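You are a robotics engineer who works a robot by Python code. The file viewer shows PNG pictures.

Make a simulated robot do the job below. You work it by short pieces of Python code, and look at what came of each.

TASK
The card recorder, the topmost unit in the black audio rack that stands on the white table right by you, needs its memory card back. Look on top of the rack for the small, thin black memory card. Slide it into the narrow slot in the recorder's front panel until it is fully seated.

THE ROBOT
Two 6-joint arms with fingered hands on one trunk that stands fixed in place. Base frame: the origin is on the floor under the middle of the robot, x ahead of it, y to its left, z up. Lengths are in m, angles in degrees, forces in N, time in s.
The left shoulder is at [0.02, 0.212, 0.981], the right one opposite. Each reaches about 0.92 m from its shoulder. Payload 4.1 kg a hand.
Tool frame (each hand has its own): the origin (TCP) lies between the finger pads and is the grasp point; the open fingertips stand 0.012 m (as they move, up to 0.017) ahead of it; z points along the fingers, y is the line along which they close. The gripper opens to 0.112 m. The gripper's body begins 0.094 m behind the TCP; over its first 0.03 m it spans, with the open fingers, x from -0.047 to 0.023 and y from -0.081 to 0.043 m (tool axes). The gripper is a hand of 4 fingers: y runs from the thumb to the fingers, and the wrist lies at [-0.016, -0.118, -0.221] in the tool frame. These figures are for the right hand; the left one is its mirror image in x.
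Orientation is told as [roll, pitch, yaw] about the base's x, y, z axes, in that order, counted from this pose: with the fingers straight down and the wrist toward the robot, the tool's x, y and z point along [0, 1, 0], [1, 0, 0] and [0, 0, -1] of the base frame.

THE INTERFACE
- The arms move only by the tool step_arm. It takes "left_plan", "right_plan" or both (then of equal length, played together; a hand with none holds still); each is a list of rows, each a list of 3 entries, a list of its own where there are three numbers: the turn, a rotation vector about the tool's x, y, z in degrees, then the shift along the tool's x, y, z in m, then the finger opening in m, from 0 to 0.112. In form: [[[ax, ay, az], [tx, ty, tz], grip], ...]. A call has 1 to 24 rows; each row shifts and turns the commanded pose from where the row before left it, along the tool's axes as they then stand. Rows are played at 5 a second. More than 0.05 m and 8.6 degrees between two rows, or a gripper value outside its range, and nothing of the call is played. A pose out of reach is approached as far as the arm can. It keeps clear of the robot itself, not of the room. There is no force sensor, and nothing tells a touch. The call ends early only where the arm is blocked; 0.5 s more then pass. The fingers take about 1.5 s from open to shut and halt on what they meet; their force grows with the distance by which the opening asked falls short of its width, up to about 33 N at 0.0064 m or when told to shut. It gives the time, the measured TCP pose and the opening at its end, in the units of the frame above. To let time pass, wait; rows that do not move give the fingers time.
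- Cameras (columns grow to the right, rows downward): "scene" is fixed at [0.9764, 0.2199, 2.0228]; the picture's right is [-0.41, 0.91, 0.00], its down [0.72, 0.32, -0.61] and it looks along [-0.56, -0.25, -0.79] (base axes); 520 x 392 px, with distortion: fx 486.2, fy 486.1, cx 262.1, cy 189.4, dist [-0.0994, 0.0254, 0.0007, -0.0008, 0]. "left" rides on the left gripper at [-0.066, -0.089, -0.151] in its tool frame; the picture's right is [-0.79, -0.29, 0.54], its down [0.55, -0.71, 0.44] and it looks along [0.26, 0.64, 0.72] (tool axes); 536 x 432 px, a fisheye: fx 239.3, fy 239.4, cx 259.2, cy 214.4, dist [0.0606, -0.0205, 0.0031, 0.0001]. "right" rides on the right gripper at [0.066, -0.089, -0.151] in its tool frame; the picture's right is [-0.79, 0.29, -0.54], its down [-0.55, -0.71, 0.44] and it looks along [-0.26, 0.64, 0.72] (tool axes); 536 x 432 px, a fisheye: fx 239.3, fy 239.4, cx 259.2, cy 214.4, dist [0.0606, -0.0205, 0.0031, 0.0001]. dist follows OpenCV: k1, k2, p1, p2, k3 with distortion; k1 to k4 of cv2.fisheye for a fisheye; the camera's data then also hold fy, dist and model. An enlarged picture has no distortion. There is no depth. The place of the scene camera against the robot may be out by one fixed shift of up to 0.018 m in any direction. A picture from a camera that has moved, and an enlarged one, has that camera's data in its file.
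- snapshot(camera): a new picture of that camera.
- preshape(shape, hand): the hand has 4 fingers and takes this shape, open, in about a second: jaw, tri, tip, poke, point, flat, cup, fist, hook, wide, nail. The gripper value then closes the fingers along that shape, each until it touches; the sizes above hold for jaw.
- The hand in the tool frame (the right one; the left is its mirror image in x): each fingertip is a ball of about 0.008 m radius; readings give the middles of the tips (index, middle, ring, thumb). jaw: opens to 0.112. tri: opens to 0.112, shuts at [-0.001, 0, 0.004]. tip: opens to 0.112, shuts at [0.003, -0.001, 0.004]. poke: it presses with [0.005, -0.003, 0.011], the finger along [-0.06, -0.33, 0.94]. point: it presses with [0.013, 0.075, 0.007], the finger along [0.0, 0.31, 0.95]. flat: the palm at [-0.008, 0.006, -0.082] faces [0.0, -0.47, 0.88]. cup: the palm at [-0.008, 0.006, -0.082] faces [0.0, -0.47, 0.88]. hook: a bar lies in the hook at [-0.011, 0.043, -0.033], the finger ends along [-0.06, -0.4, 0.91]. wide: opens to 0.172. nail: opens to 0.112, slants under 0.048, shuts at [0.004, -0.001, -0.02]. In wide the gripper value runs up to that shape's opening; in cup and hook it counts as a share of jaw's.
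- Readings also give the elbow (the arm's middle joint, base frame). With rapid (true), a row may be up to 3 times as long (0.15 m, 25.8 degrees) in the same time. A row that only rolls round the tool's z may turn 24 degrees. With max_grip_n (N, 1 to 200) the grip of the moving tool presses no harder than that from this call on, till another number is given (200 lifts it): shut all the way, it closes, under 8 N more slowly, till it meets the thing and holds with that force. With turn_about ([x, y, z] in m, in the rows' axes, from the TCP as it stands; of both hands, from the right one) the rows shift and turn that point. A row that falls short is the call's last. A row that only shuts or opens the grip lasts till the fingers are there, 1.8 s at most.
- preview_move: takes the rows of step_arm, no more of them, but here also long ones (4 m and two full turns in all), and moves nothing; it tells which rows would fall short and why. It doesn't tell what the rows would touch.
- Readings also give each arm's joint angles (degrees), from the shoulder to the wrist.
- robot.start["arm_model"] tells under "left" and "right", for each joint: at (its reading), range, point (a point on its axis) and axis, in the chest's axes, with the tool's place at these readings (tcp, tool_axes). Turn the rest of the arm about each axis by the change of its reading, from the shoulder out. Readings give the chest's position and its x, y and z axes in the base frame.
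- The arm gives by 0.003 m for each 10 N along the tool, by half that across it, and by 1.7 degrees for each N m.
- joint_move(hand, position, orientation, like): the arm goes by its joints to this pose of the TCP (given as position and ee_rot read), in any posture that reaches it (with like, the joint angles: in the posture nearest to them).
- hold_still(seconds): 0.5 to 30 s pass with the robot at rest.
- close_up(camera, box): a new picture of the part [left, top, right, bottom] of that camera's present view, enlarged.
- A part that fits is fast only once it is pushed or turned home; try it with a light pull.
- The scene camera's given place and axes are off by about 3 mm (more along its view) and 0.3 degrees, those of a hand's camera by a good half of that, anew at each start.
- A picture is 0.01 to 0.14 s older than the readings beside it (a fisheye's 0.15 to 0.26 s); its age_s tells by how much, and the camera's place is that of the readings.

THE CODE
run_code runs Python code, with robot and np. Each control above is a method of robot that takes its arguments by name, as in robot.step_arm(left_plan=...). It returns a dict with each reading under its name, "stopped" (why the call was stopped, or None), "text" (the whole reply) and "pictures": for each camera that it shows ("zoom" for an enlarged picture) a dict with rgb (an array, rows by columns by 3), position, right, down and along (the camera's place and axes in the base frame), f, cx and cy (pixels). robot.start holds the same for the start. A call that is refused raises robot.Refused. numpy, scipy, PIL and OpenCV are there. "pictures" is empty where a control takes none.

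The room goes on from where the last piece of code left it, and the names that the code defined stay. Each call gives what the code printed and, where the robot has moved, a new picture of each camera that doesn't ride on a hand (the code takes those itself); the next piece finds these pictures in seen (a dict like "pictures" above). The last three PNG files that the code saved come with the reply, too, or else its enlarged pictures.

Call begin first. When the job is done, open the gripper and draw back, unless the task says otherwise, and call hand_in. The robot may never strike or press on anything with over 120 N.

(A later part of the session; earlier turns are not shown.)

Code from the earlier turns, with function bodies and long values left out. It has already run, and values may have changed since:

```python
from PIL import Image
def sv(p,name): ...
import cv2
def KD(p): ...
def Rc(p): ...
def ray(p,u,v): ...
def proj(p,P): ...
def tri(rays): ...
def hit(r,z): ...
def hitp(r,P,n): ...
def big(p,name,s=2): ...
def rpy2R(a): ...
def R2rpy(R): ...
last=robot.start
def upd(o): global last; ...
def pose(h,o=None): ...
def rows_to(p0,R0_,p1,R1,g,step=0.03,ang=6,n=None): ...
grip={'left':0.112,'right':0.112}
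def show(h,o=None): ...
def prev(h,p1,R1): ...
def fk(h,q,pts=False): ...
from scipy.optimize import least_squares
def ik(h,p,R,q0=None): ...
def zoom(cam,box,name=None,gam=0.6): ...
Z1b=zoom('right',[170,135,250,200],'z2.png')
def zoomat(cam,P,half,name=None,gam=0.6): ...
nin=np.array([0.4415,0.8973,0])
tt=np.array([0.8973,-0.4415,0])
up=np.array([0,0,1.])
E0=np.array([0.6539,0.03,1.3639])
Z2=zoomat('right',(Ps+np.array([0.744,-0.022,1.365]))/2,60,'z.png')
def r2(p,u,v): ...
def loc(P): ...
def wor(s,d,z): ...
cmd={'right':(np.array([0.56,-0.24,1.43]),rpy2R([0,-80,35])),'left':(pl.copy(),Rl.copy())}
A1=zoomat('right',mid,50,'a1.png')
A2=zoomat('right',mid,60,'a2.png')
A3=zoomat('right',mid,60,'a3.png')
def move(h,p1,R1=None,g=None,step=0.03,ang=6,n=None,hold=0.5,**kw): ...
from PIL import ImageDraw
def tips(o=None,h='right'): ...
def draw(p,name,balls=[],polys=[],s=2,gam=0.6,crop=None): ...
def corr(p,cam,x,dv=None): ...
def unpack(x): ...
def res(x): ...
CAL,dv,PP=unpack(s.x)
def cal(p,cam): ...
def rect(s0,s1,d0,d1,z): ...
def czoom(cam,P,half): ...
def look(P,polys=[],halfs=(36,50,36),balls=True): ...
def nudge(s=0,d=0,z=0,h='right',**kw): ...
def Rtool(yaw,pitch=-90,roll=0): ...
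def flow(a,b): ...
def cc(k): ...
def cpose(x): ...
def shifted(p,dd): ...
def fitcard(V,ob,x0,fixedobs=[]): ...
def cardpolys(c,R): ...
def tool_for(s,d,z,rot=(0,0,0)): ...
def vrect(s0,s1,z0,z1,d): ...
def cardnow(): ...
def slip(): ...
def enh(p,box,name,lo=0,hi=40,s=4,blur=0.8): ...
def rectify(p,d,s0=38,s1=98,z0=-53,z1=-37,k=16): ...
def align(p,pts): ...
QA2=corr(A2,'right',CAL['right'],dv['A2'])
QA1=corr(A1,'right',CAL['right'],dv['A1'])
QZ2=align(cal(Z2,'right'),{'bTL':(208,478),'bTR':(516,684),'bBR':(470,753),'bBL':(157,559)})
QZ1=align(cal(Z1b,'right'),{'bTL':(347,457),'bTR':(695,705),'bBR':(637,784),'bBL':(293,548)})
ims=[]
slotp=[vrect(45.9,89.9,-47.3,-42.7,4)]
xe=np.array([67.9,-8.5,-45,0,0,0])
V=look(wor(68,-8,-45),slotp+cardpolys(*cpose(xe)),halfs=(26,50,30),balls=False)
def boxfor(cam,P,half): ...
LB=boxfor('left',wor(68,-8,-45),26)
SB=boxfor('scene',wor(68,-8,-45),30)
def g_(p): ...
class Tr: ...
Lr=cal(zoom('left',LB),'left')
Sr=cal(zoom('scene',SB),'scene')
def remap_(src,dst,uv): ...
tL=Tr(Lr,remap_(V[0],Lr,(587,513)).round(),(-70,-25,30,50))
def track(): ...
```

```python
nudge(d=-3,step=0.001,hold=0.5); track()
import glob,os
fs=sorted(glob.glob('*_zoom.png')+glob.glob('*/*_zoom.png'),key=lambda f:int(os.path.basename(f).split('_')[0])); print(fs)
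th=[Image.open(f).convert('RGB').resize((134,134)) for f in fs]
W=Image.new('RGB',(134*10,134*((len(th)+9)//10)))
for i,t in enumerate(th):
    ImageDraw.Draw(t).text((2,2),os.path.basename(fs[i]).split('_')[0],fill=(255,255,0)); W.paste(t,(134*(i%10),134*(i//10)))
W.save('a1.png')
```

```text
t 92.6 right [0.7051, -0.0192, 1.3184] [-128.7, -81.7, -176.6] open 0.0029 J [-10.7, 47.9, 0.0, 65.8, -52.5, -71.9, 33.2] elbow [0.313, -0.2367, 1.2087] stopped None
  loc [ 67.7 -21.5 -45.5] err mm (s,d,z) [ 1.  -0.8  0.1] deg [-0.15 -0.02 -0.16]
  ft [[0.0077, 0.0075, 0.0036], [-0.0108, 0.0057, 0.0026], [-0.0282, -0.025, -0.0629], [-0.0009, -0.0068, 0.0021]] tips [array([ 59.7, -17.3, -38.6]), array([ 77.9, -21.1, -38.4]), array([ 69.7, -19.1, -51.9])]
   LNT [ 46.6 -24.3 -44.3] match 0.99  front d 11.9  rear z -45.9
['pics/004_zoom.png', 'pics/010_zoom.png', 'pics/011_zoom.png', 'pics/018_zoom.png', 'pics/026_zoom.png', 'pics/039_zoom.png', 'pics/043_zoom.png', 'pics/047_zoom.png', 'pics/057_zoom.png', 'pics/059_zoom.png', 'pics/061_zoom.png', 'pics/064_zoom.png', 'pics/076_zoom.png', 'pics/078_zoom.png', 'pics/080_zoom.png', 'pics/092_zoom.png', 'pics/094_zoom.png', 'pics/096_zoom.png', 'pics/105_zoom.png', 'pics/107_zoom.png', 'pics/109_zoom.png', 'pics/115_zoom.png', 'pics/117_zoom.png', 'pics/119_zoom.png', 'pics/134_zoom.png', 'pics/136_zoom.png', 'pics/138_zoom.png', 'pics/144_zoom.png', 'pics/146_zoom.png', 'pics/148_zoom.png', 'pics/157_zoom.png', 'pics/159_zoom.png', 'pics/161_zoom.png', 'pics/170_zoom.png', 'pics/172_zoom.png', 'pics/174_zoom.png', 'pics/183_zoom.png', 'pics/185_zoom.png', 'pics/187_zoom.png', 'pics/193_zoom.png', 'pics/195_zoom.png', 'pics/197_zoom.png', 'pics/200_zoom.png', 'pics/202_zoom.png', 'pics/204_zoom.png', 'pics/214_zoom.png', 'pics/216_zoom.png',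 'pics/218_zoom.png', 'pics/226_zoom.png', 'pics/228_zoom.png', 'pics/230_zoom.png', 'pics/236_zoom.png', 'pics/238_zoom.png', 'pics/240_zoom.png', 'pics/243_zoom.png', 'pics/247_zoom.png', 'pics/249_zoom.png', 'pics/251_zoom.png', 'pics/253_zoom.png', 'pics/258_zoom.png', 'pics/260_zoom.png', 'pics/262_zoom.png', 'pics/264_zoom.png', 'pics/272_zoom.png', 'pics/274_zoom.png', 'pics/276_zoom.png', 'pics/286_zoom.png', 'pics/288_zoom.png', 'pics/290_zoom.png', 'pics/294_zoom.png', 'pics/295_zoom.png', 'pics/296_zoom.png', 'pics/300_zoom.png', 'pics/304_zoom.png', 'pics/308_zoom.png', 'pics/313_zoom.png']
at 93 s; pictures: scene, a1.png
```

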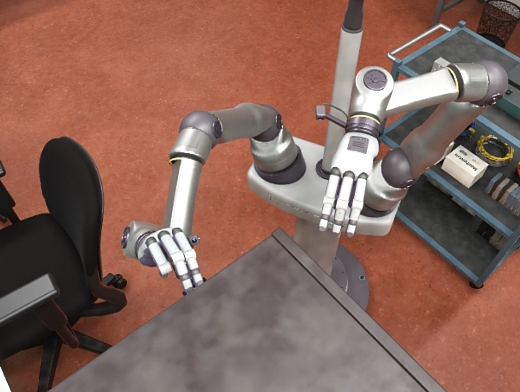

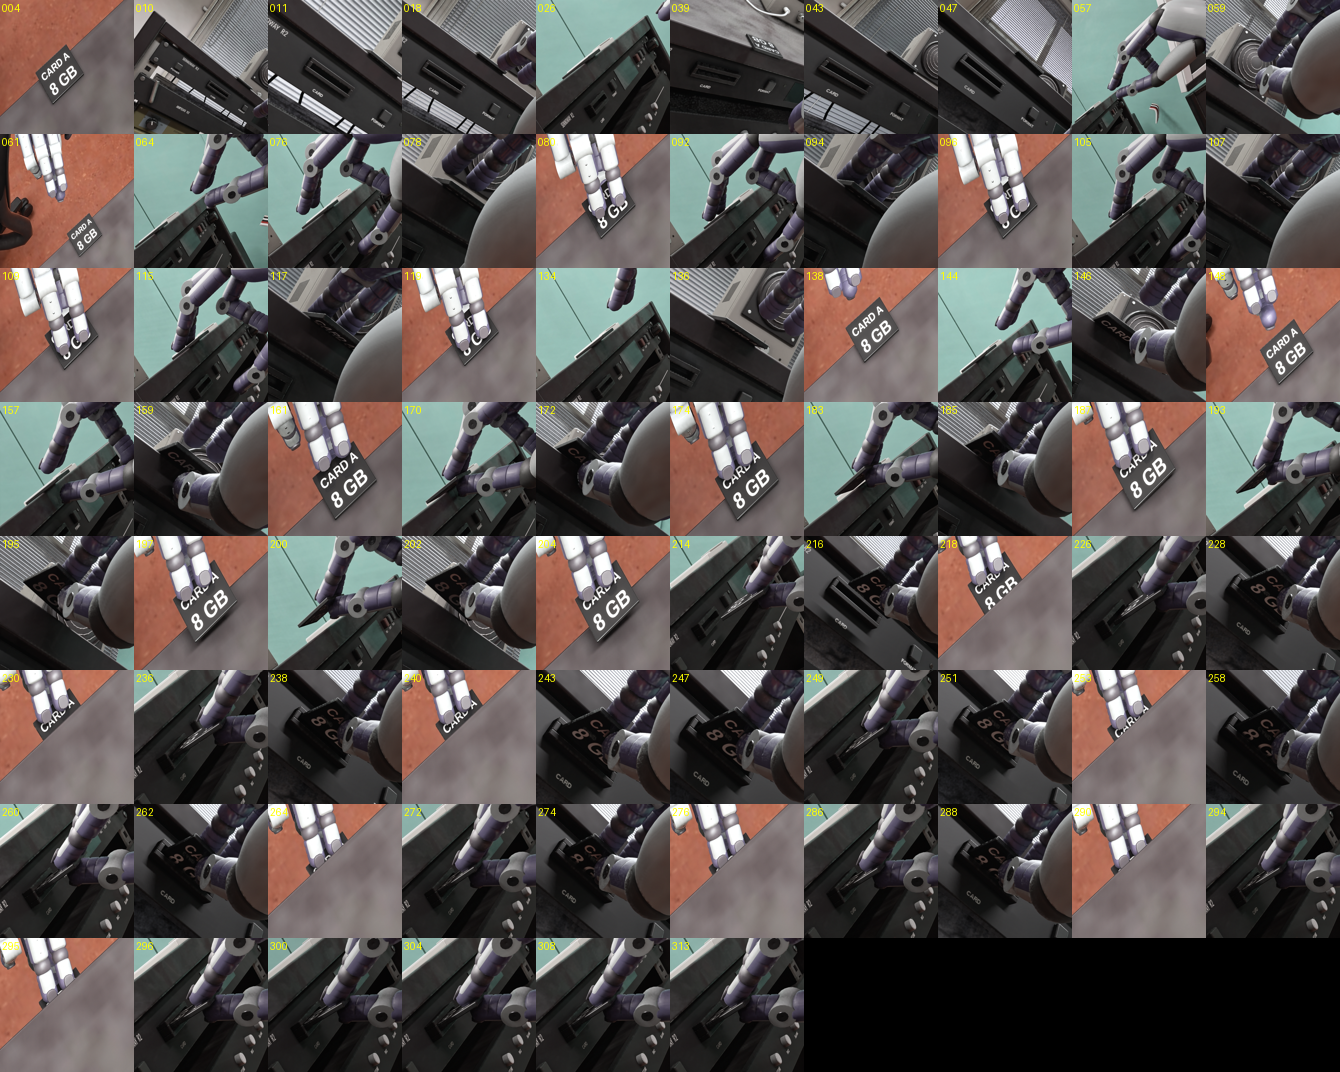

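```python
ld=lambda n:{'rgb':np.array(Image.open('pics/%03d_zoom.png'%n).convert('RGB'))}
enh(ld(214),(150,540,430,850),'a1.png',lo=0,hi=60,s=7,blur=0.7)
av={'rgb':np.mean([ld(n)['rgb'] for n in [76,92,115,134]],0)}
enh(av,(420,820,660,1072),'a2.png',lo=0,hi=60,s=8,blur=0.4)
enh(ld(216),(160,300,660,760),'a3.png',lo=0,hi=25,s=4,blur=1.2)
```

```text
at 93 s; pictures: a1.png, a2.png, a3.png
```

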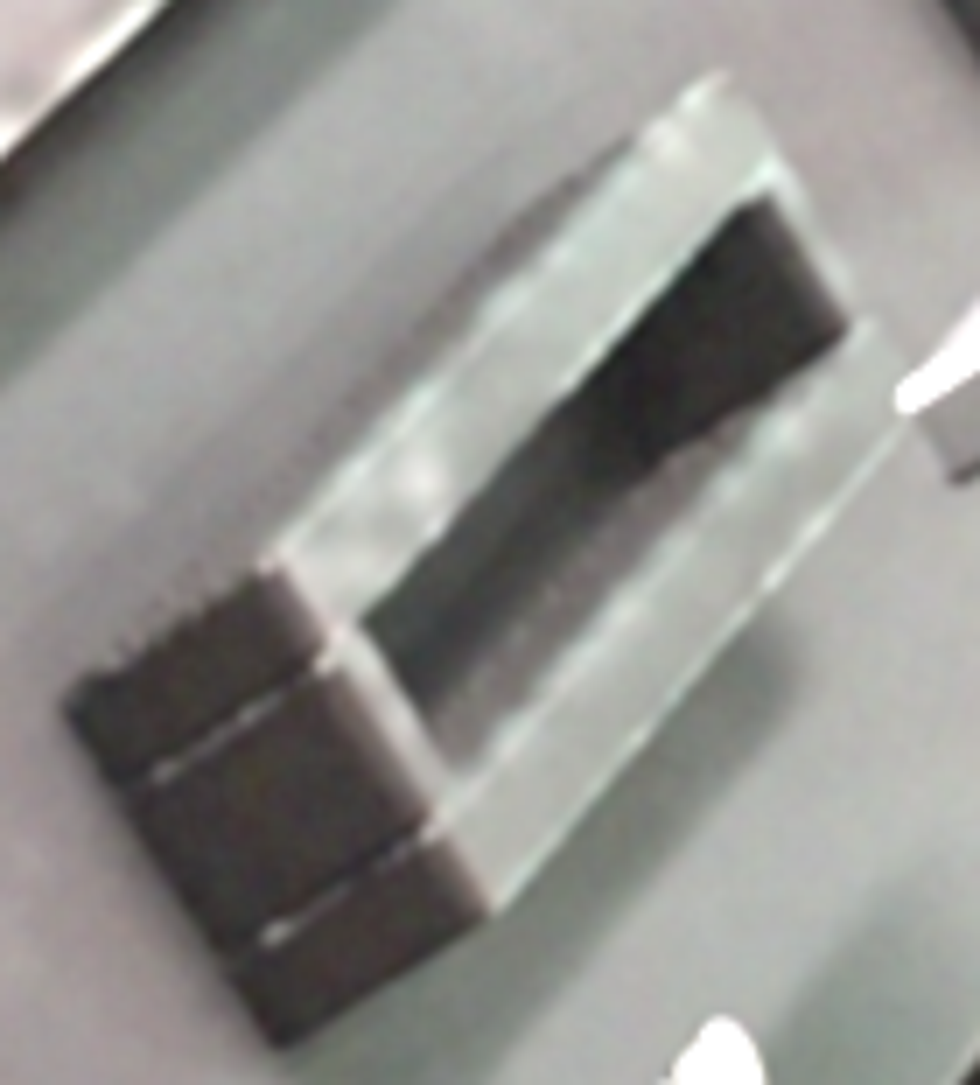

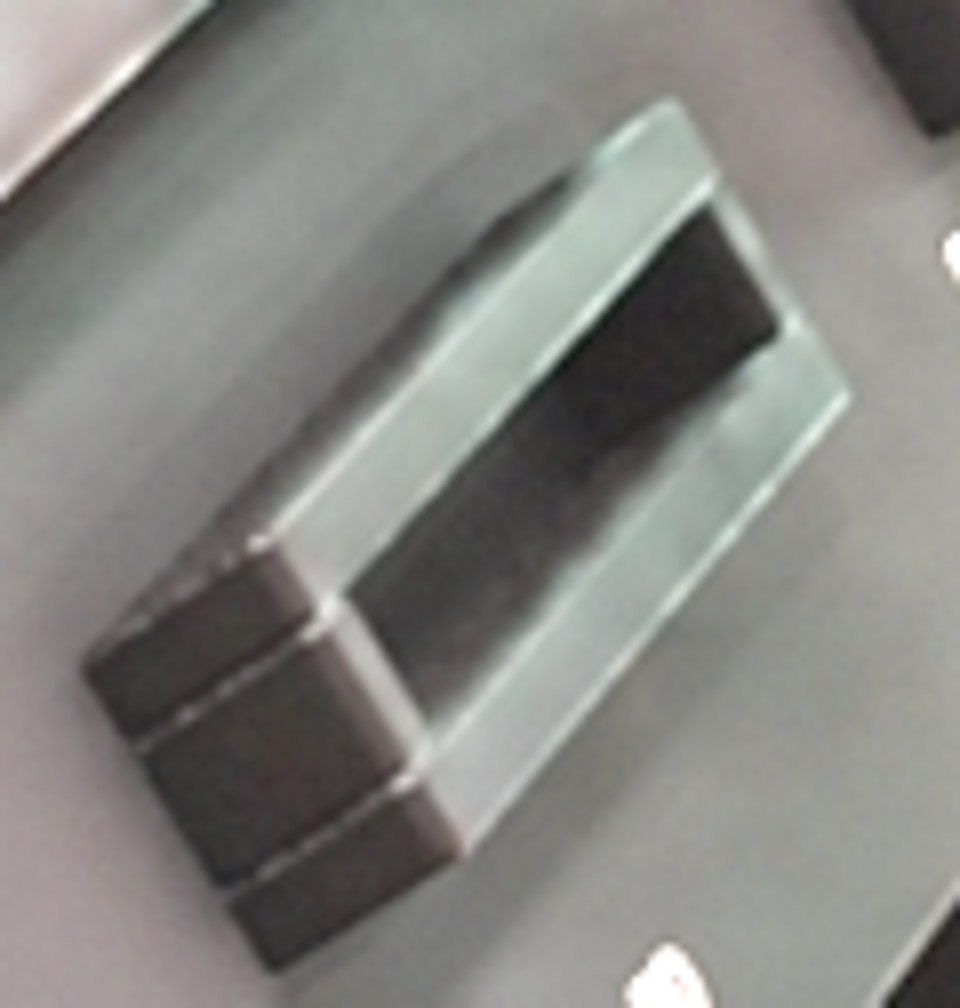

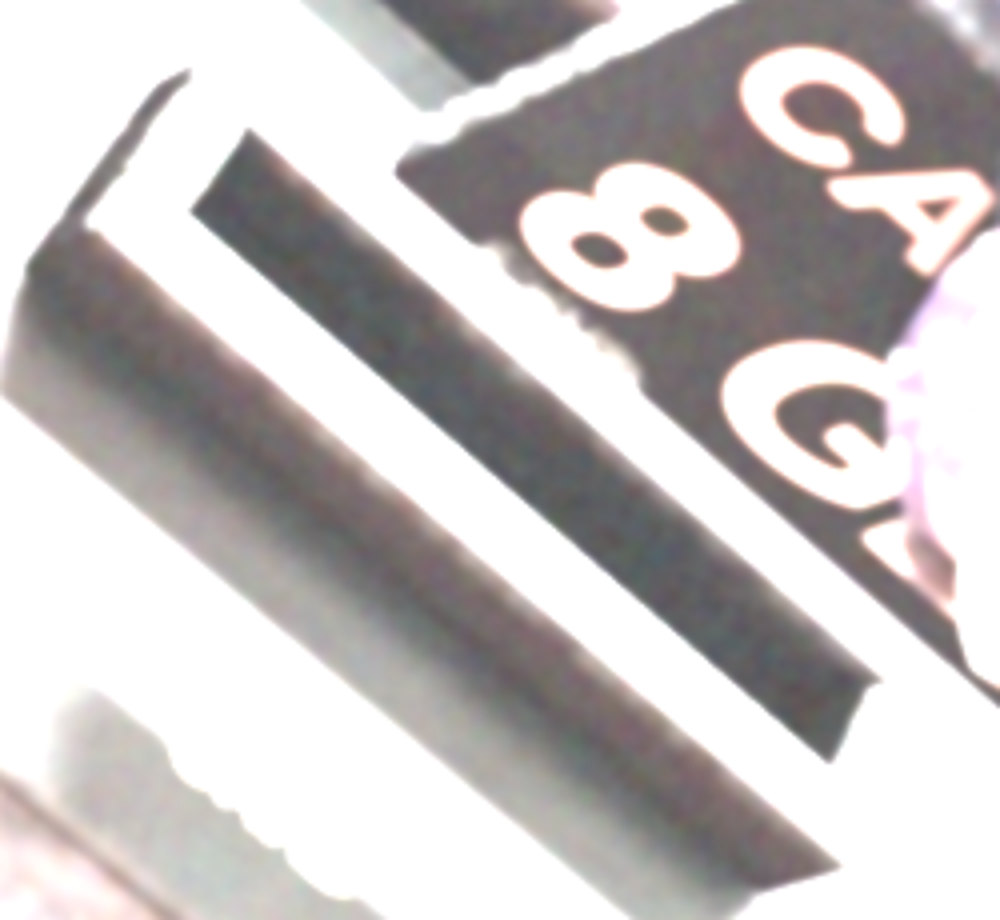

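```python
for i in range(4):
    nudge(d=-1.3,step=0.0007,hold=0.5); P=track()
    if P[1]<-26: break
Image.fromarray(zoom('left',LB)['rgb']).save('a1.png')
```

```text
t 93.7 right [0.7049, -0.0194, 1.3176] [-128.9, -81.7, -176.2] open 0.0029 J [-10.6, 47.8, 0.0, 66.1, -52.4, -72.0, 33.1] elbow [0.313, -0.2367, 1.2087] stopped None
  loc [ 67.6 -21.8 -46.3] err mm (s,d,z) [ 0.9  0.3 -0.7] deg [-0.12 -0.02  0.05]
  ft [[0.0077, 0.0075, 0.0036], [-0.0108, 0.0057, 0.0026], [-0.0282, -0.025, -0.0629], [-0.0009, -0.0068, 0.0021]] tips [array([ 59.6, -17.6, -39.4]), array([ 77.8, -21.4, -39.2]), array([ 69.6, -19.4, -52.7])]
   LNT [ 46.6 -24.6 -44.7] match 0.99  front d 11.6  rear z -46.3
t 94.8 right [0.7036, -0.0209, 1.3166] [-128.6, -81.8, -176.6] open 0.0029 J [-10.6, 47.7, 0.0, 66.1, -52.5, -72.0, 33.1] elbow [0.313, -0.2376, 1.2099] stopped None
  loc [ 67.1 -23.7 -47.3] err mm (s,d,z) [ 0.4 -0.4 -1.7] deg [-0.17  0.07 -0.06]
  ft [[0.007, 0.008, 0.0044], [-0.0108, 0.0057, 0.0026], [-0.0282, -0.025, -0.0629], [-0.0009, -0.0068, 0.0021]] tips [array([ 59.9, -18.8, -39.8]), array([ 77.3, -23.3, -40.2]), array([ 69.1, -21.3, -53.7])]
   LNT [ 46.6 -24.9 -44.8] match 0.99  front d 11.3  rear z -46.4
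t 95.9 right [0.7056, -0.0212, 1.3175] [-128.6, -81.8, -176.7] open 0.0029 J [-10.5, 47.8, 0.0, 66.0, -52.6, -72.0, 33.3] elbow [0.313, -0.2376, 1.2099] stopped None
  loc [ 69.  -23.1 -46.4] err mm (s,d,z) [ 2.3  1.5 -0.8] deg [-0.17  0.07 -0.16]
  ft [[0.0065, 0.0088, 0.0038], [-0.0106, 0.0053, 0.0037], [-0.0282, -0.025, -0.0629], [-0.0009, -0.0068, 0.0021]] tips [array([ 62.1, -18.9, -38.1]), array([ 79.3, -21.6, -39.6]), array([ 71. , -20.7, -52.8])]
   LNT [ 46.6 -25.5 -44.8] match 0.98  front d 10.7  rear z -46.4
t 97.1 right [0.7035, -0.0227, 1.3157] [-128.6, -81.8, -176.7] open 0.0029 J [-10.4, 47.5, 0.0, 66.6, -52.5, -72.2, 33.1] elbow [0.3141, -0.2379, 1.2081] stopped None
  loc [ 67.8 -25.4 -48.2] err mm (s,d,z) [ 1.1  0.6 -2.6] deg [-0.17  0.07 -0.16]
  ft [[0.0065, 0.0088, 0.0038], [-0.0106, 0.0053, 0.0037], [-0.0282, -0.025, -0.0629], [-0.0009, -0.0068, 0.0021]] tips [array([ 60.9, -21.2, -39.9]), array([ 78.1, -23.8, -41.4]), array([ 69.8, -23. , -54.6])]
   LNT [ 46.6 -26.5 -45. ] match 0.97  front d 9.7  rear z -46.6
at 97 s; pictures: scene, a1.png
```

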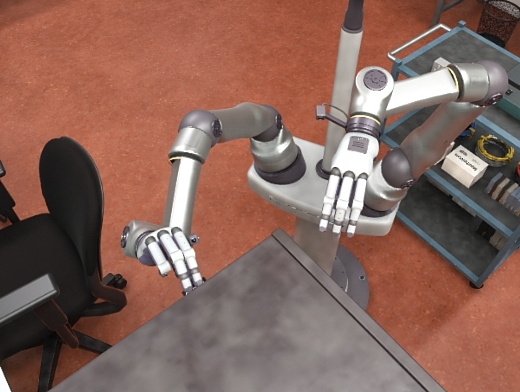

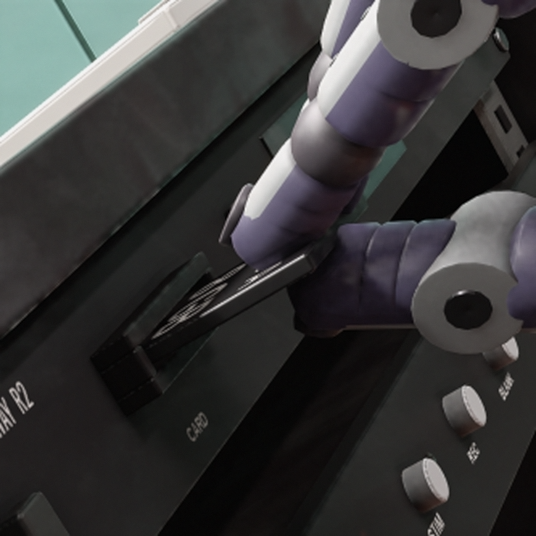

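```python
def step(s=0,d=0,z=0,hold=0.5,stp=0.0007,**kw):
    h='right'; p0,R0_=cmd[h]; p1=p0+(s*tt+d*nin+z*up)/1000
    rows=rows_to(p0,R0_,p1,R0_,grip[h],stp)
    o=upd(robot.step_arm(right_plan=rows,**kw)); cmd[h]=(p1,R0_)
    if o['stopped']: raise RuntimeError(o['text'])
    if hold: upd(robot.hold_still(seconds=hold))
    return o
Sr2=cal(zoom('scene',SB),'scene'); draw(Sr2,'a1.png')
tS1=Tr(Sr,remap_(V[2],Sr,(586,169)).round(),(-14,-22,30,22)); tS2=Tr(Sr,remap_(V[2],Sr,(300,375)).round(),(-25,-22,16,22))
tK=Tr(Lr,remap_(V[0],Lr,(906,622)).round(),(-70,-70,70,70))
LOG=[]
def track():
    Lp=cal(zoom('left',LB),'left'); Sp=cal(zoom('scene',SB),'scene'); uv,m=tL(Lp); a,m1=tS1(Sp,30); b,m2=tS2(Sp,30); k,mk=tK(Lp)
    P,e=tri([r2(Lp,*uv),r2(Sp,*a)]); Q=loc(hit(r2(Sp,*b),P[2])); P=loc(P); P0=loc(hitp(r2(Lp,*uv),wor(46.6,0,0),tt))
    K=loc(hitp(r2(Lp,*k),wor(62,0,0),tt))
    c=loc(cmd['right'][0]); r=loc(pose('right')[0])
    print('cmd',c.round(1),'err',(r-c).round(1),'| LNT',P.round(1),'RNT',Q[:2].round(1),'| front %.1f rearz %.1f knuckle %.1f %.1f | over %.1f'%(P0[1]+36.2,P0[2]-1.6,K[1],K[2],33.0-(P0[1]+36.2-c[1])),'m %.2f %.2f %.2f'%(m,m1,m2),'open',last['right_opening'])
    LOG.append((c,P0)); return P0
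P=track()
for i in range(9):
    step(d=1.0 if i else 2.0,z=float(np.clip(-45-(P[2]-1.6),-1,1))*0.6); P=track()
Image.fromarray(zoom('left',LB)['rgb']).save('a2.png')
```

```text
cmd [ 66.7 -26.  -45.6] err [ 1.1  0.6 -2.6] | LNT [ 46.1 -26.6 -45. ] RNT [ 89.2 -26. ] | front 9.7 rearz -46.6 knuckle -39.4 -70.4 | over -2.6 m 0.97 0.98 0.98 open 0.0029
cmd [ 66.7 -24.  -45. ] err [ 2.1 -0.3 -1.2] | LNT [ 46.4 -26.8 -44. ] RNT [ 89.4 -26.1] | front 9.4 rearz -45.6 knuckle -39.2 -69.3 | over -0.4 m 0.98 0.99 0.98 open 0.0029
cmd [ 66.7 -23.  -44.6] err [ 2.3 -1.  -1.5] | LNT [ 46.7 -26.9 -43.9] RNT [ 89.8 -25.8] | front 9.3 rearz -45.5 knuckle -38.9 -69.2 | over 0.8 m 0.98 0.99 0.98 open 0.0029
cmd [ 66.7 -22.  -44.3] err [ 2.3 -1.9 -1.7] | LNT [ 46.7 -26.9 -43.9] RNT [ 89.8 -25.8] | front 9.3 rearz -45.5 knuckle -38.7 -69.1 | over 1.7 m 0.98 0.99 0.98 open 0.0029
cmd [ 66.7 -21.  -44. ] err [ 2.  -2.7 -1.9] | LNT [ 46.5 -26.7 -43.8] RNT [ 89.6 -25.8] | front 9.7 rearz -45.4 knuckle -38.3 -69.1 | over 2.4 m 0.98 0.99 0.98 open 0.0029
cmd [ 66.7 -20.  -43.8] err [ 2.1 -3.2 -1.6] | LNT [ 46.7 -26.  -43.6] RNT [ 89.7 -24.9] | front 10.3 rearz -45.2 knuckle -37.6 -68.8 | over 2.7 m 0.96 0.99 0.98 open 0.0029
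cmd [ 66.7 -19.  -43.7] err [ 1.3 -4.3 -1.3] | LNT [ 46.6 -25.3 -43. ] RNT [ 89.7 -24.3] | front 11.0 rearz -44.6 knuckle -36.8 -68.3 | over 3.1 m 0.93 0.99 0.97 open 0.0029
cmd [ 66.7 -18.  -43.9] err [ 2.1 -5.4 -3.5] | LNT [ 46.1 -24.5 -43.2] RNT [ 89.3 -24.1] | front 12.0 rearz -44.9 knuckle -36.0 -68.7 | over 3.1 m 0.95 0.99 0.99 open 0.0029
cmd [ 66.7 -17.  -44. ] err [ 2.1 -6.2 -3. ] | LNT [ 46.  -24.5 -43. ] RNT [ 89.3 -24.1] | front 12.1 rearz -44.7 knuckle -35.8 -68.5 | over 4.0 m 0.93 0.98 0.99 open 0.0033
cmd [ 66.7 -16.  -44.1] err [ 0.8 -4.9 -1.9] | LNT [ 46.1 -24.4 -42.4] RNT [ 89.2 -24.3] | front 12.1 rearz -44.2 knuckle -35.4 -68.0 | over 4.9 m 0.88 0.99 0.96 open 0.0031
at 107 s; pictures: scene, a1.png, a2.png
```

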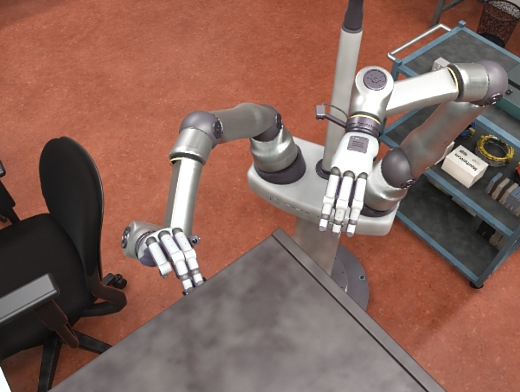

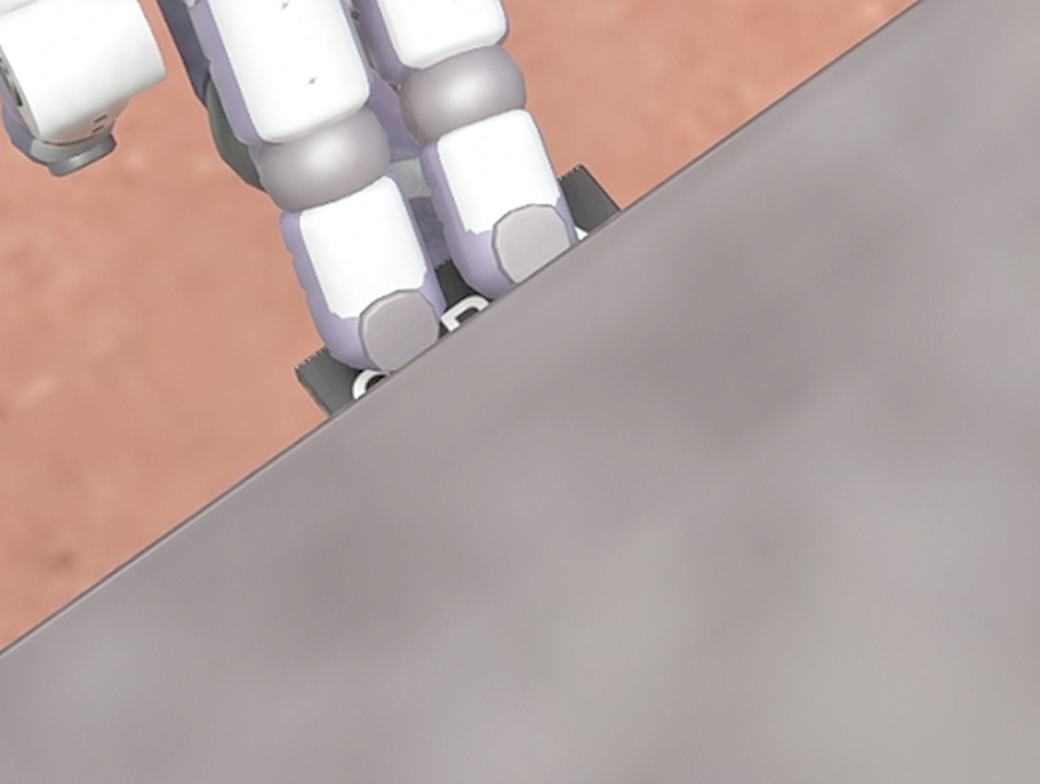

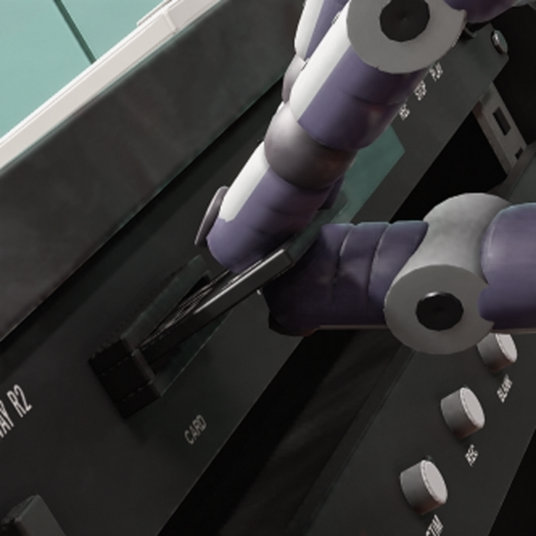

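```python
for s_,z_ in [(0,-1.5),(0,-1.5),(0,-1.0),(1.5,0),(1.0,2.0),(0,2.0),(-2.5,1.5),(-2.0,-1.5),(0,-1.5),(2.0,0)]:
    step(s=s_,z=z_); P=track()
Image.fromarray(zoom('left',LB)['rgb']).save('a2.png')
```

```text
cmd [ 66.7 -16.  -45.6] err [ 0.9 -5.4 -0.1] | LNT [ 46.1 -24.4 -43.3] RNT [ 89.3 -24.1] | front 12.2 rearz -45.0 knuckle -35.4 -68.8 | over 4.8 m 0.95 0.99 0.99 open 0.0031
cmd [ 66.7 -16.  -47.1] err [ 1.4 -5.5  0.7] | LNT [ 46.1 -24.3 -44.1] RNT [ 89.2 -24.1] | front 12.2 rearz -45.9 knuckle -35.3 -69.8 | over 4.8 m 0.99 0.98 0.98 open 0.0031
cmd [ 66.7 -16.  -48.1] err [-0.  -5.2  0.2] | LNT [ 46.1 -24.5 -45.1] RNT [ 89.2 -24. ] | front 12.1 rearz -46.8 knuckle -35.3 -70.8 | over 5.0 m 0.97 0.99 0.98 open 0.0031
cmd [ 68.2 -16.  -48.1] err [-0.2 -6.2  1. ] | LNT [ 46.2 -24.5 -45.9] RNT [ 89.3 -23.9] | front 12.0 rearz -47.6 knuckle -35.2 -71.5 | over 5.1 m 0.92 0.99 0.96 open 0.0033
cmd [ 69.2 -16.  -46.1] err [ 1.  -5.7  0.5] | LNT [ 46.2 -24.6 -43.8] RNT [ 89.4 -24.2] | front 11.9 rearz -45.5 knuckle -35.4 -69.2 | over 5.1 m 0.97 0.99 0.99 open 0.0027
cmd [ 69.2 -16.  -44.1] err [-0.2 -5.1  0.2] | LNT [ 46.1 -24.6 -42. ] RNT [ 89.3 -24.3] | front 12.0 rearz -43.7 knuckle -35.4 -67.4 | over 5.1 m 0.84 0.99 0.95 open 0.0025
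cmd [ 66.7 -16.  -42.6] err [ 0.8 -4.6 -0.5] | LNT [ 46.2 -24.4 -40.9] RNT [ 89.3 -24.2] | front 12.1 rearz -42.6 knuckle -35.3 -66.5 | over 4.9 m 0.80 0.98 0.94 open 0.0025
cmd [ 64.7 -16.  -44.1] err [ 2.3 -4.5  0.6] | LNT [ 46.  -24.2 -41.8] RNT [ 89.1 -24.3] | front 12.5 rearz -43.6 knuckle -34.9 -67.3 | over 4.6 m 0.83 0.99 0.96 open 0.0021
cmd [ 64.7 -16.  -45.6] err [ 2.6 -5.3  0.4] | LNT [ 46.  -24.3 -43.1] RNT [ 89.  -24.3] | front 12.3 rearz -44.8 knuckle -35.1 -68.6 | over 4.7 m 0.93 0.98 0.97 open 0.0021
cmd [ 66.7 -16.  -45.6] err [ 1.2 -5.1 -0.6] | LNT [ 46.  -24.3 -43.8] RNT [ 89.1 -24.4] | front 12.3 rearz -45.5 knuckle -34.9 -69.2 | over 4.7 m 0.98 0.99 0.97 open 0.0028
at 121 s; pictures: scene, a2.png
```

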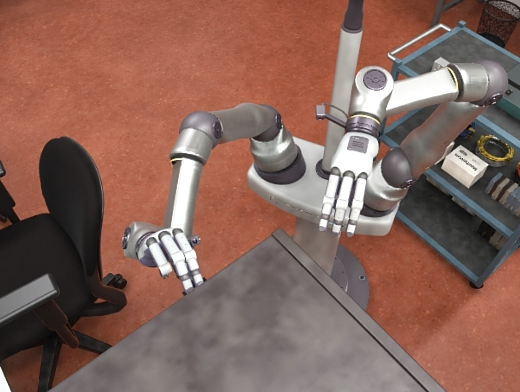

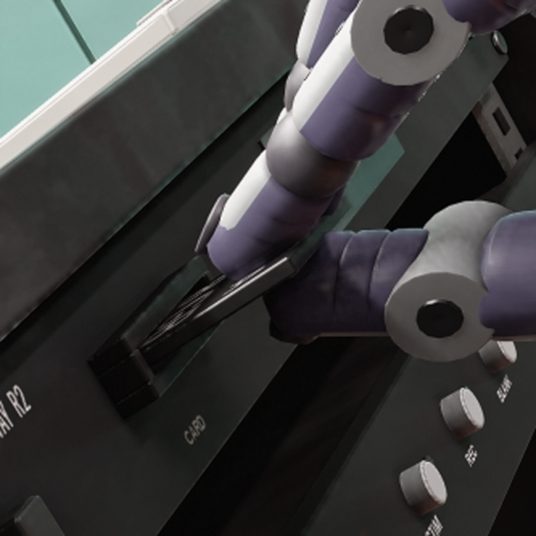

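```python
for i in range(5):
    step(d=1.0,z=float(np.clip(-45-(P[2]-1.6),-1,1))*0.6-0.2); P=track()
Image.fromarray(zoom('left',LB)['rgb']).save('a2.png')
print(last['right_fingertips'])
```

```text
cmd [ 66.7 -15.  -45.5] err [ 1.4 -5.9 -0.1] | LNT [ 46.  -24.4 -43.3] RNT [ 89.2 -24.3] | front 12.3 rearz -45.1 knuckle -34.7 -68.6 | over 5.8 m 0.95 0.99 0.99 open 0.0028
cmd [ 66.7 -14.  -45.7] err [ 1.4 -6.7 -0.1] | LNT [ 46.  -24.3 -43.3] RNT [ 89.2 -24.3] | front 12.5 rearz -45.1 knuckle -34.4 -68.7 | over 6.6 m 0.95 0.99 0.98 open 0.0037
cmd [ 66.7 -13.  -45.8] err [ 1.4 -7.5  0.2] | LNT [ 46.  -24.2 -43.2] RNT [ 89.2 -24.3] | front 12.6 rearz -45.0 knuckle -34.1 -68.6 | over 7.4 m 0.93 0.98 0.98 open 0.0036
cmd [ 66.7 -12.  -46. ] err [ 1.8 -7.9  0.7] | LNT [ 46.  -24.2 -42.9] RNT [ 89.1 -24.3] | front 12.5 rearz -44.7 knuckle -33.8 -68.3 | over 8.5 m 0.91 0.99 0.98 open 0.0039
cmd [ 66.7 -11.  -46.4] err [ 1.9 -8.7  0.9] | LNT [ 46.  -24.1 -43.1] RNT [ 89.2 -24.3] | front 12.6 rearz -44.9 knuckle -33.4 -68.6 | over 9.4 m 0.92 0.98 0.97 open 0.004
[[0.0068, 0.0078, 0.0047], [-0.0112, 0.0059, 0.0031], [-0.0282, -0.025, -0.0629], [0.0004, -0.0065, 0.0013]]
at 126 s; pictures: scene, a2.png
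```

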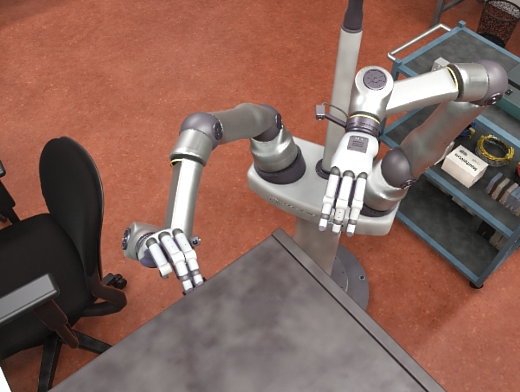

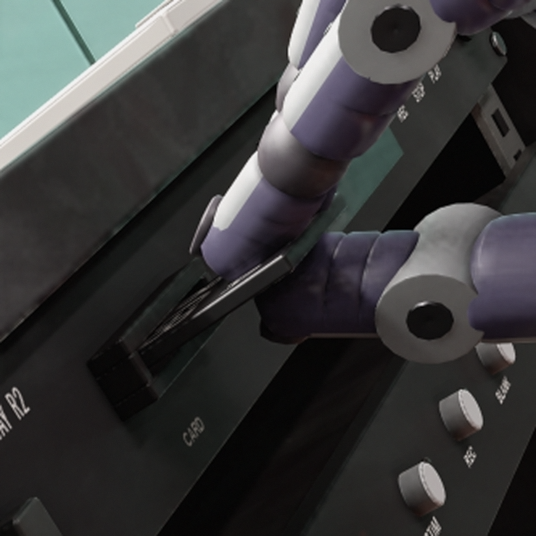

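```python
for dd in [-3,-3,-2,-1.5,-1,-1,-0.7]:
    step(d=dd,z=float(np.clip(-45-(P[2]-1.6),-1,1))*0.6-dd*0.2); P=track()
    if P[1]+36.2<11.3: break
Image.fromarray(zoom('left',LB)['rgb']).save('a2.png')
```

```text
cmd [ 66.7 -14.  -45.8] err [ 1.8 -6.1  0.2] | LNT [ 46.1 -24.3 -43. ] RNT [ 89.2 -24.2] | front 12.5 rearz -44.8 knuckle -34.0 -68.5 | over 6.5 m 0.93 0.99 0.97 open 0.0039
cmd [ 66.7 -17.  -45.3] err [ 1.6 -3.5 -0.5] | LNT [ 46.1 -24.4 -43.2] RNT [ 89.2 -24.3] | front 12.2 rearz -44.9 knuckle -34.8 -68.6 | over 3.9 m 0.95 0.98 0.99 open 0.0037
cmd [ 66.7 -19.  -45. ] err [ 1.  -1.5 -0.2] | LNT [ 46.1 -24.6 -43.1] RNT [ 89.1 -24.4] | front 11.9 rearz -44.7 knuckle -35.2 -68.4 | over 2.1 m 0.93 0.99 0.96 open 0.0038
cmd [ 66.7 -20.5 -44.8] err [ 0.9 -0.2 -0.8] | LNT [ 46.1 -24.6 -43.4] RNT [ 89.2 -24.3] | front 11.8 rearz -45.0 knuckle -35.6 -68.7 | over 0.8 m 0.96 0.99 0.98 open 0.0036
cmd [ 66.7 -21.5 -44.6] err [ 0.7  0.7 -1.1] | LNT [ 46.1 -24.6 -43.4] RNT [ 89.2 -24.3] | front 11.8 rearz -45.0 knuckle -35.7 -68.7 | over -0.2 m 0.96 0.99 0.97 open 0.0033
cmd [ 66.7 -22.5 -44.4] err [ 0.8  1.5 -1.3] | LNT [ 46.1 -24.7 -43.4] RNT [ 89.2 -24.3] | front 11.6 rearz -45.1 knuckle -36.0 -68.7 | over -1.1 m 0.97 0.99 0.97 open 0.0033
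cmd [ 66.7 -23.2 -44.2] err [ 0.9  2.7 -2.6] | LNT [ 45.9 -24.7 -43.6] RNT [ 88.9 -24.6] | front 11.6 rearz -45.2 knuckle -36.2 -68.8 | over -1.8 m 0.98 0.99 0.97 open 0.003
at 135 s; pictures: scene, a2.png
```

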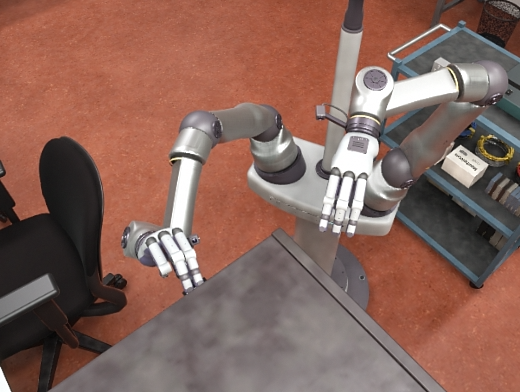

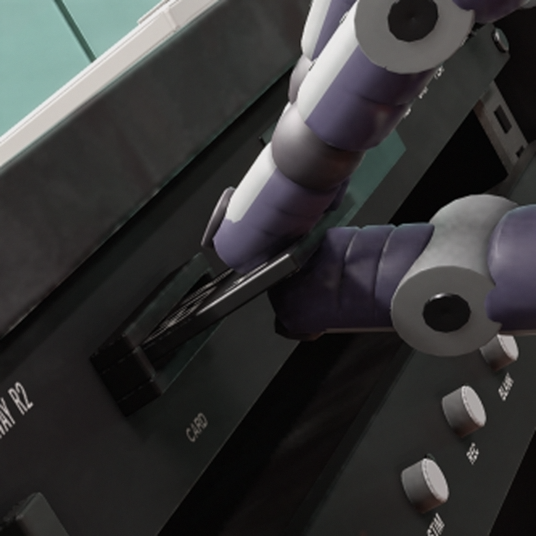

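```python
for dd in [-0.8,-0.8,-0.8]:
    step(d=dd,z=float(np.clip(-45-(P[2]-1.6),-1,1))*0.6-dd*0.2); P=track()
    if P[1]+36.2<11.0: break
Image.fromarray(zoom('left',LB)['rgb']).save('a2.png')
```

```text
cmd [ 66.7 -24.  -43.9] err [ 1.   1.8 -1.1] | LNT [ 45.6 -24.8 -43.1] RNT [ 88.7 -25. ] | front 11.6 rearz -44.8 knuckle -36.6 -68.4 | over -2.5 m 0.96 0.99 0.97 open 0.003
cmd [ 66.7 -24.8 -43.9] err [ 1.   2.6 -1.1] | LNT [ 45.6 -24.8 -43.1] RNT [ 88.7 -25. ] | front 11.6 rearz -44.8 knuckle -36.6 -68.4 | over -3.3 m 0.95 0.99 0.98 open 0.003
cmd [ 66.7 -25.6 -43.8] err [-0.4  2.  -2.3] | LNT [ 44.9 -24.9 -43.3] RNT [ 87.9 -25.9] | front 11.7 rearz -45.0 knuckle -37.1 -68.6 | over -4.2 m 0.97 0.97 0.98 open 0.0028
at 138 s; pictures: scene, a2.png
```

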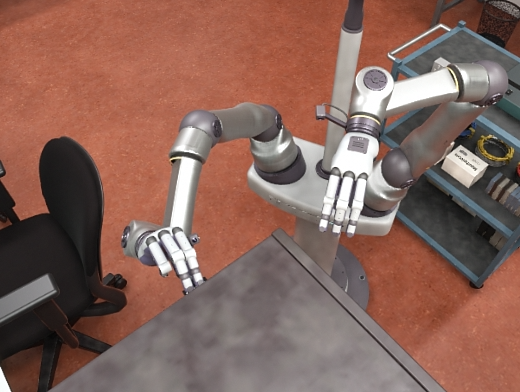

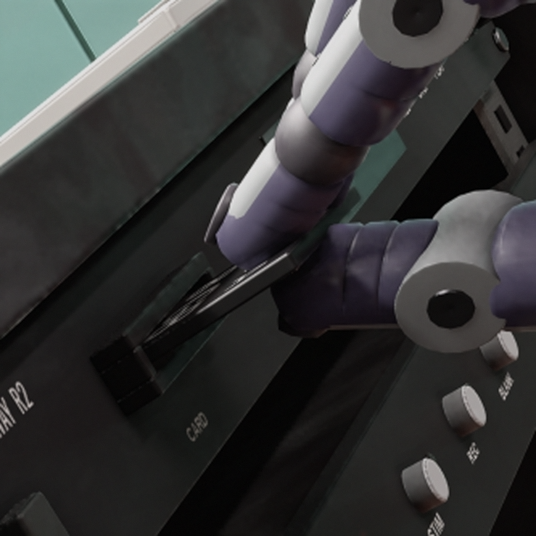

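```python
for ss,dd in [(0.8,3),(0,3),(0,2),(0,2),(0,1.5),(0,-3),(0,-2.5)]:
    step(s=ss,d=dd,z=float(np.clip(-45-(P[2]-1.6),-1,1))*0.6-dd*0.2); P=track()
Image.fromarray(zoom('left',LB)['rgb']).save('a2.png')
```

```text
cmd [ 67.5 -22.6 -44.4] err [-0.  -1.1 -0.2] | LNT [ 45.8 -26.3 -42.6] RNT [ 88.9 -26.1] | front 10.2 rearz -44.3 knuckle -37.6 -68.1 | over 0.3 m 0.91 0.99 0.96 open 0.0028
cmd [ 67.5 -19.6 -45.4] err [ 2.  -0.8 -0.9] | LNT [ 46.2 -24.7 -43.4] RNT [ 89.4 -24.1] | front 11.7 rearz -45.1 knuckle -35.6 -68.9 | over 1.7 m 0.95 0.98 0.98 open 0.0028
cmd [ 67.5 -17.6 -45.8] err [ 2.  -2.5 -0.7] | LNT [ 46.1 -24.5 -43.6] RNT [ 89.2 -24.1] | front 12.0 rearz -45.3 knuckle -35.1 -69.1 | over 3.4 m 0.96 0.99 0.97 open 0.0028
cmd [ 67.5 -15.6 -46. ] err [ 0.3 -4.8 -0.6] | LNT [ 46.1 -24.4 -43.3] RNT [ 89.2 -24.1] | front 12.2 rearz -45.0 knuckle -34.6 -68.8 | over 5.2 m 0.95 0.99 0.98 open 0.0031
cmd [ 67.5 -14.1 -46.3] err [ 0.2 -6.1 -0.1] | LNT [ 46.1 -24.3 -43.1] RNT [ 89.3 -24.1] | front 12.3 rearz -44.9 knuckle -34.3 -68.8 | over 6.7 m 0.93 0.99 0.97 open 0.003
cmd [ 67.5 -17.1 -45.8] err [ 0.2 -3.5 -1. ] | LNT [ 46.1 -24.5 -43.5] RNT [ 89.3 -24.1] | front 12.1 rearz -45.2 knuckle -34.9 -69.1 | over 3.9 m 0.96 0.99 0.97 open 0.003
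cmd [ 67.5 -19.6 -45.2] err [ 0.2 -1.3 -1.4] | LNT [ 46.1 -24.5 -43.2] RNT [ 89.3 -23.9] | front 11.9 rearz -44.9 knuckle -35.4 -68.8 | over 1.5 m 0.95 0.99 0.98 open 0.0029
at 148 s; pictures: scene, a2.png
```

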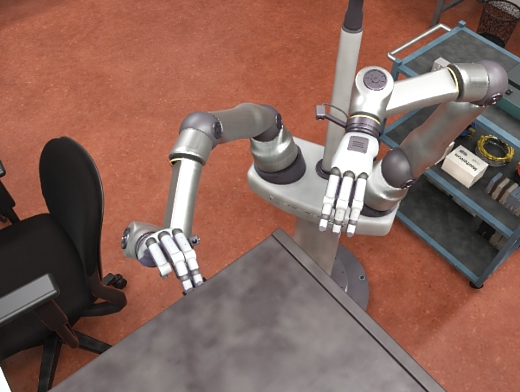

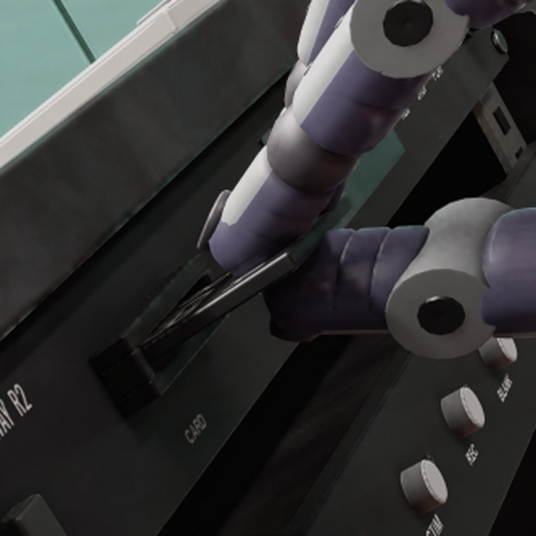

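```python
grip['right']=0.014
step(hold=1.5); print(last['right_opening'],last['right_fingertips']); P=track()
xe=np.array([67.7,-6.2,-45,0,0,0])
V=look(wor(68,-8,-45),slotp+cardpolys(*cpose(xe)),halfs=(26,50,30),balls=False)
```

```text
0.0145 [[0.0067, 0.0146, 0.0038], [-0.0112, 0.0155, 0.0039], [-0.0272, -0.0215, -0.0453], [-0.0001, -0.0157, 0.0038]]
cmd [ 67.5 -19.6 -45.2] err [ 0.3  0.3 -3. ] | LNT [ 45.8 -22.2 -42.8] RNT [ 89.3 -23.7] | front 16.0 rearz -45.2 knuckle -34.0 -75.0 | over -2.5 m 0.57 0.85 0.97 open 0.0145
tips [array([ 60. , -15.4, -34.2]), array([ 77.5, -18.3, -31.3]), array([ 90.4, -66.7, -70.5]), array([ 70.5, -14.4, -63.4])]
at 151 s; pictures: scene, a1.png, a2.png, a3.png
```

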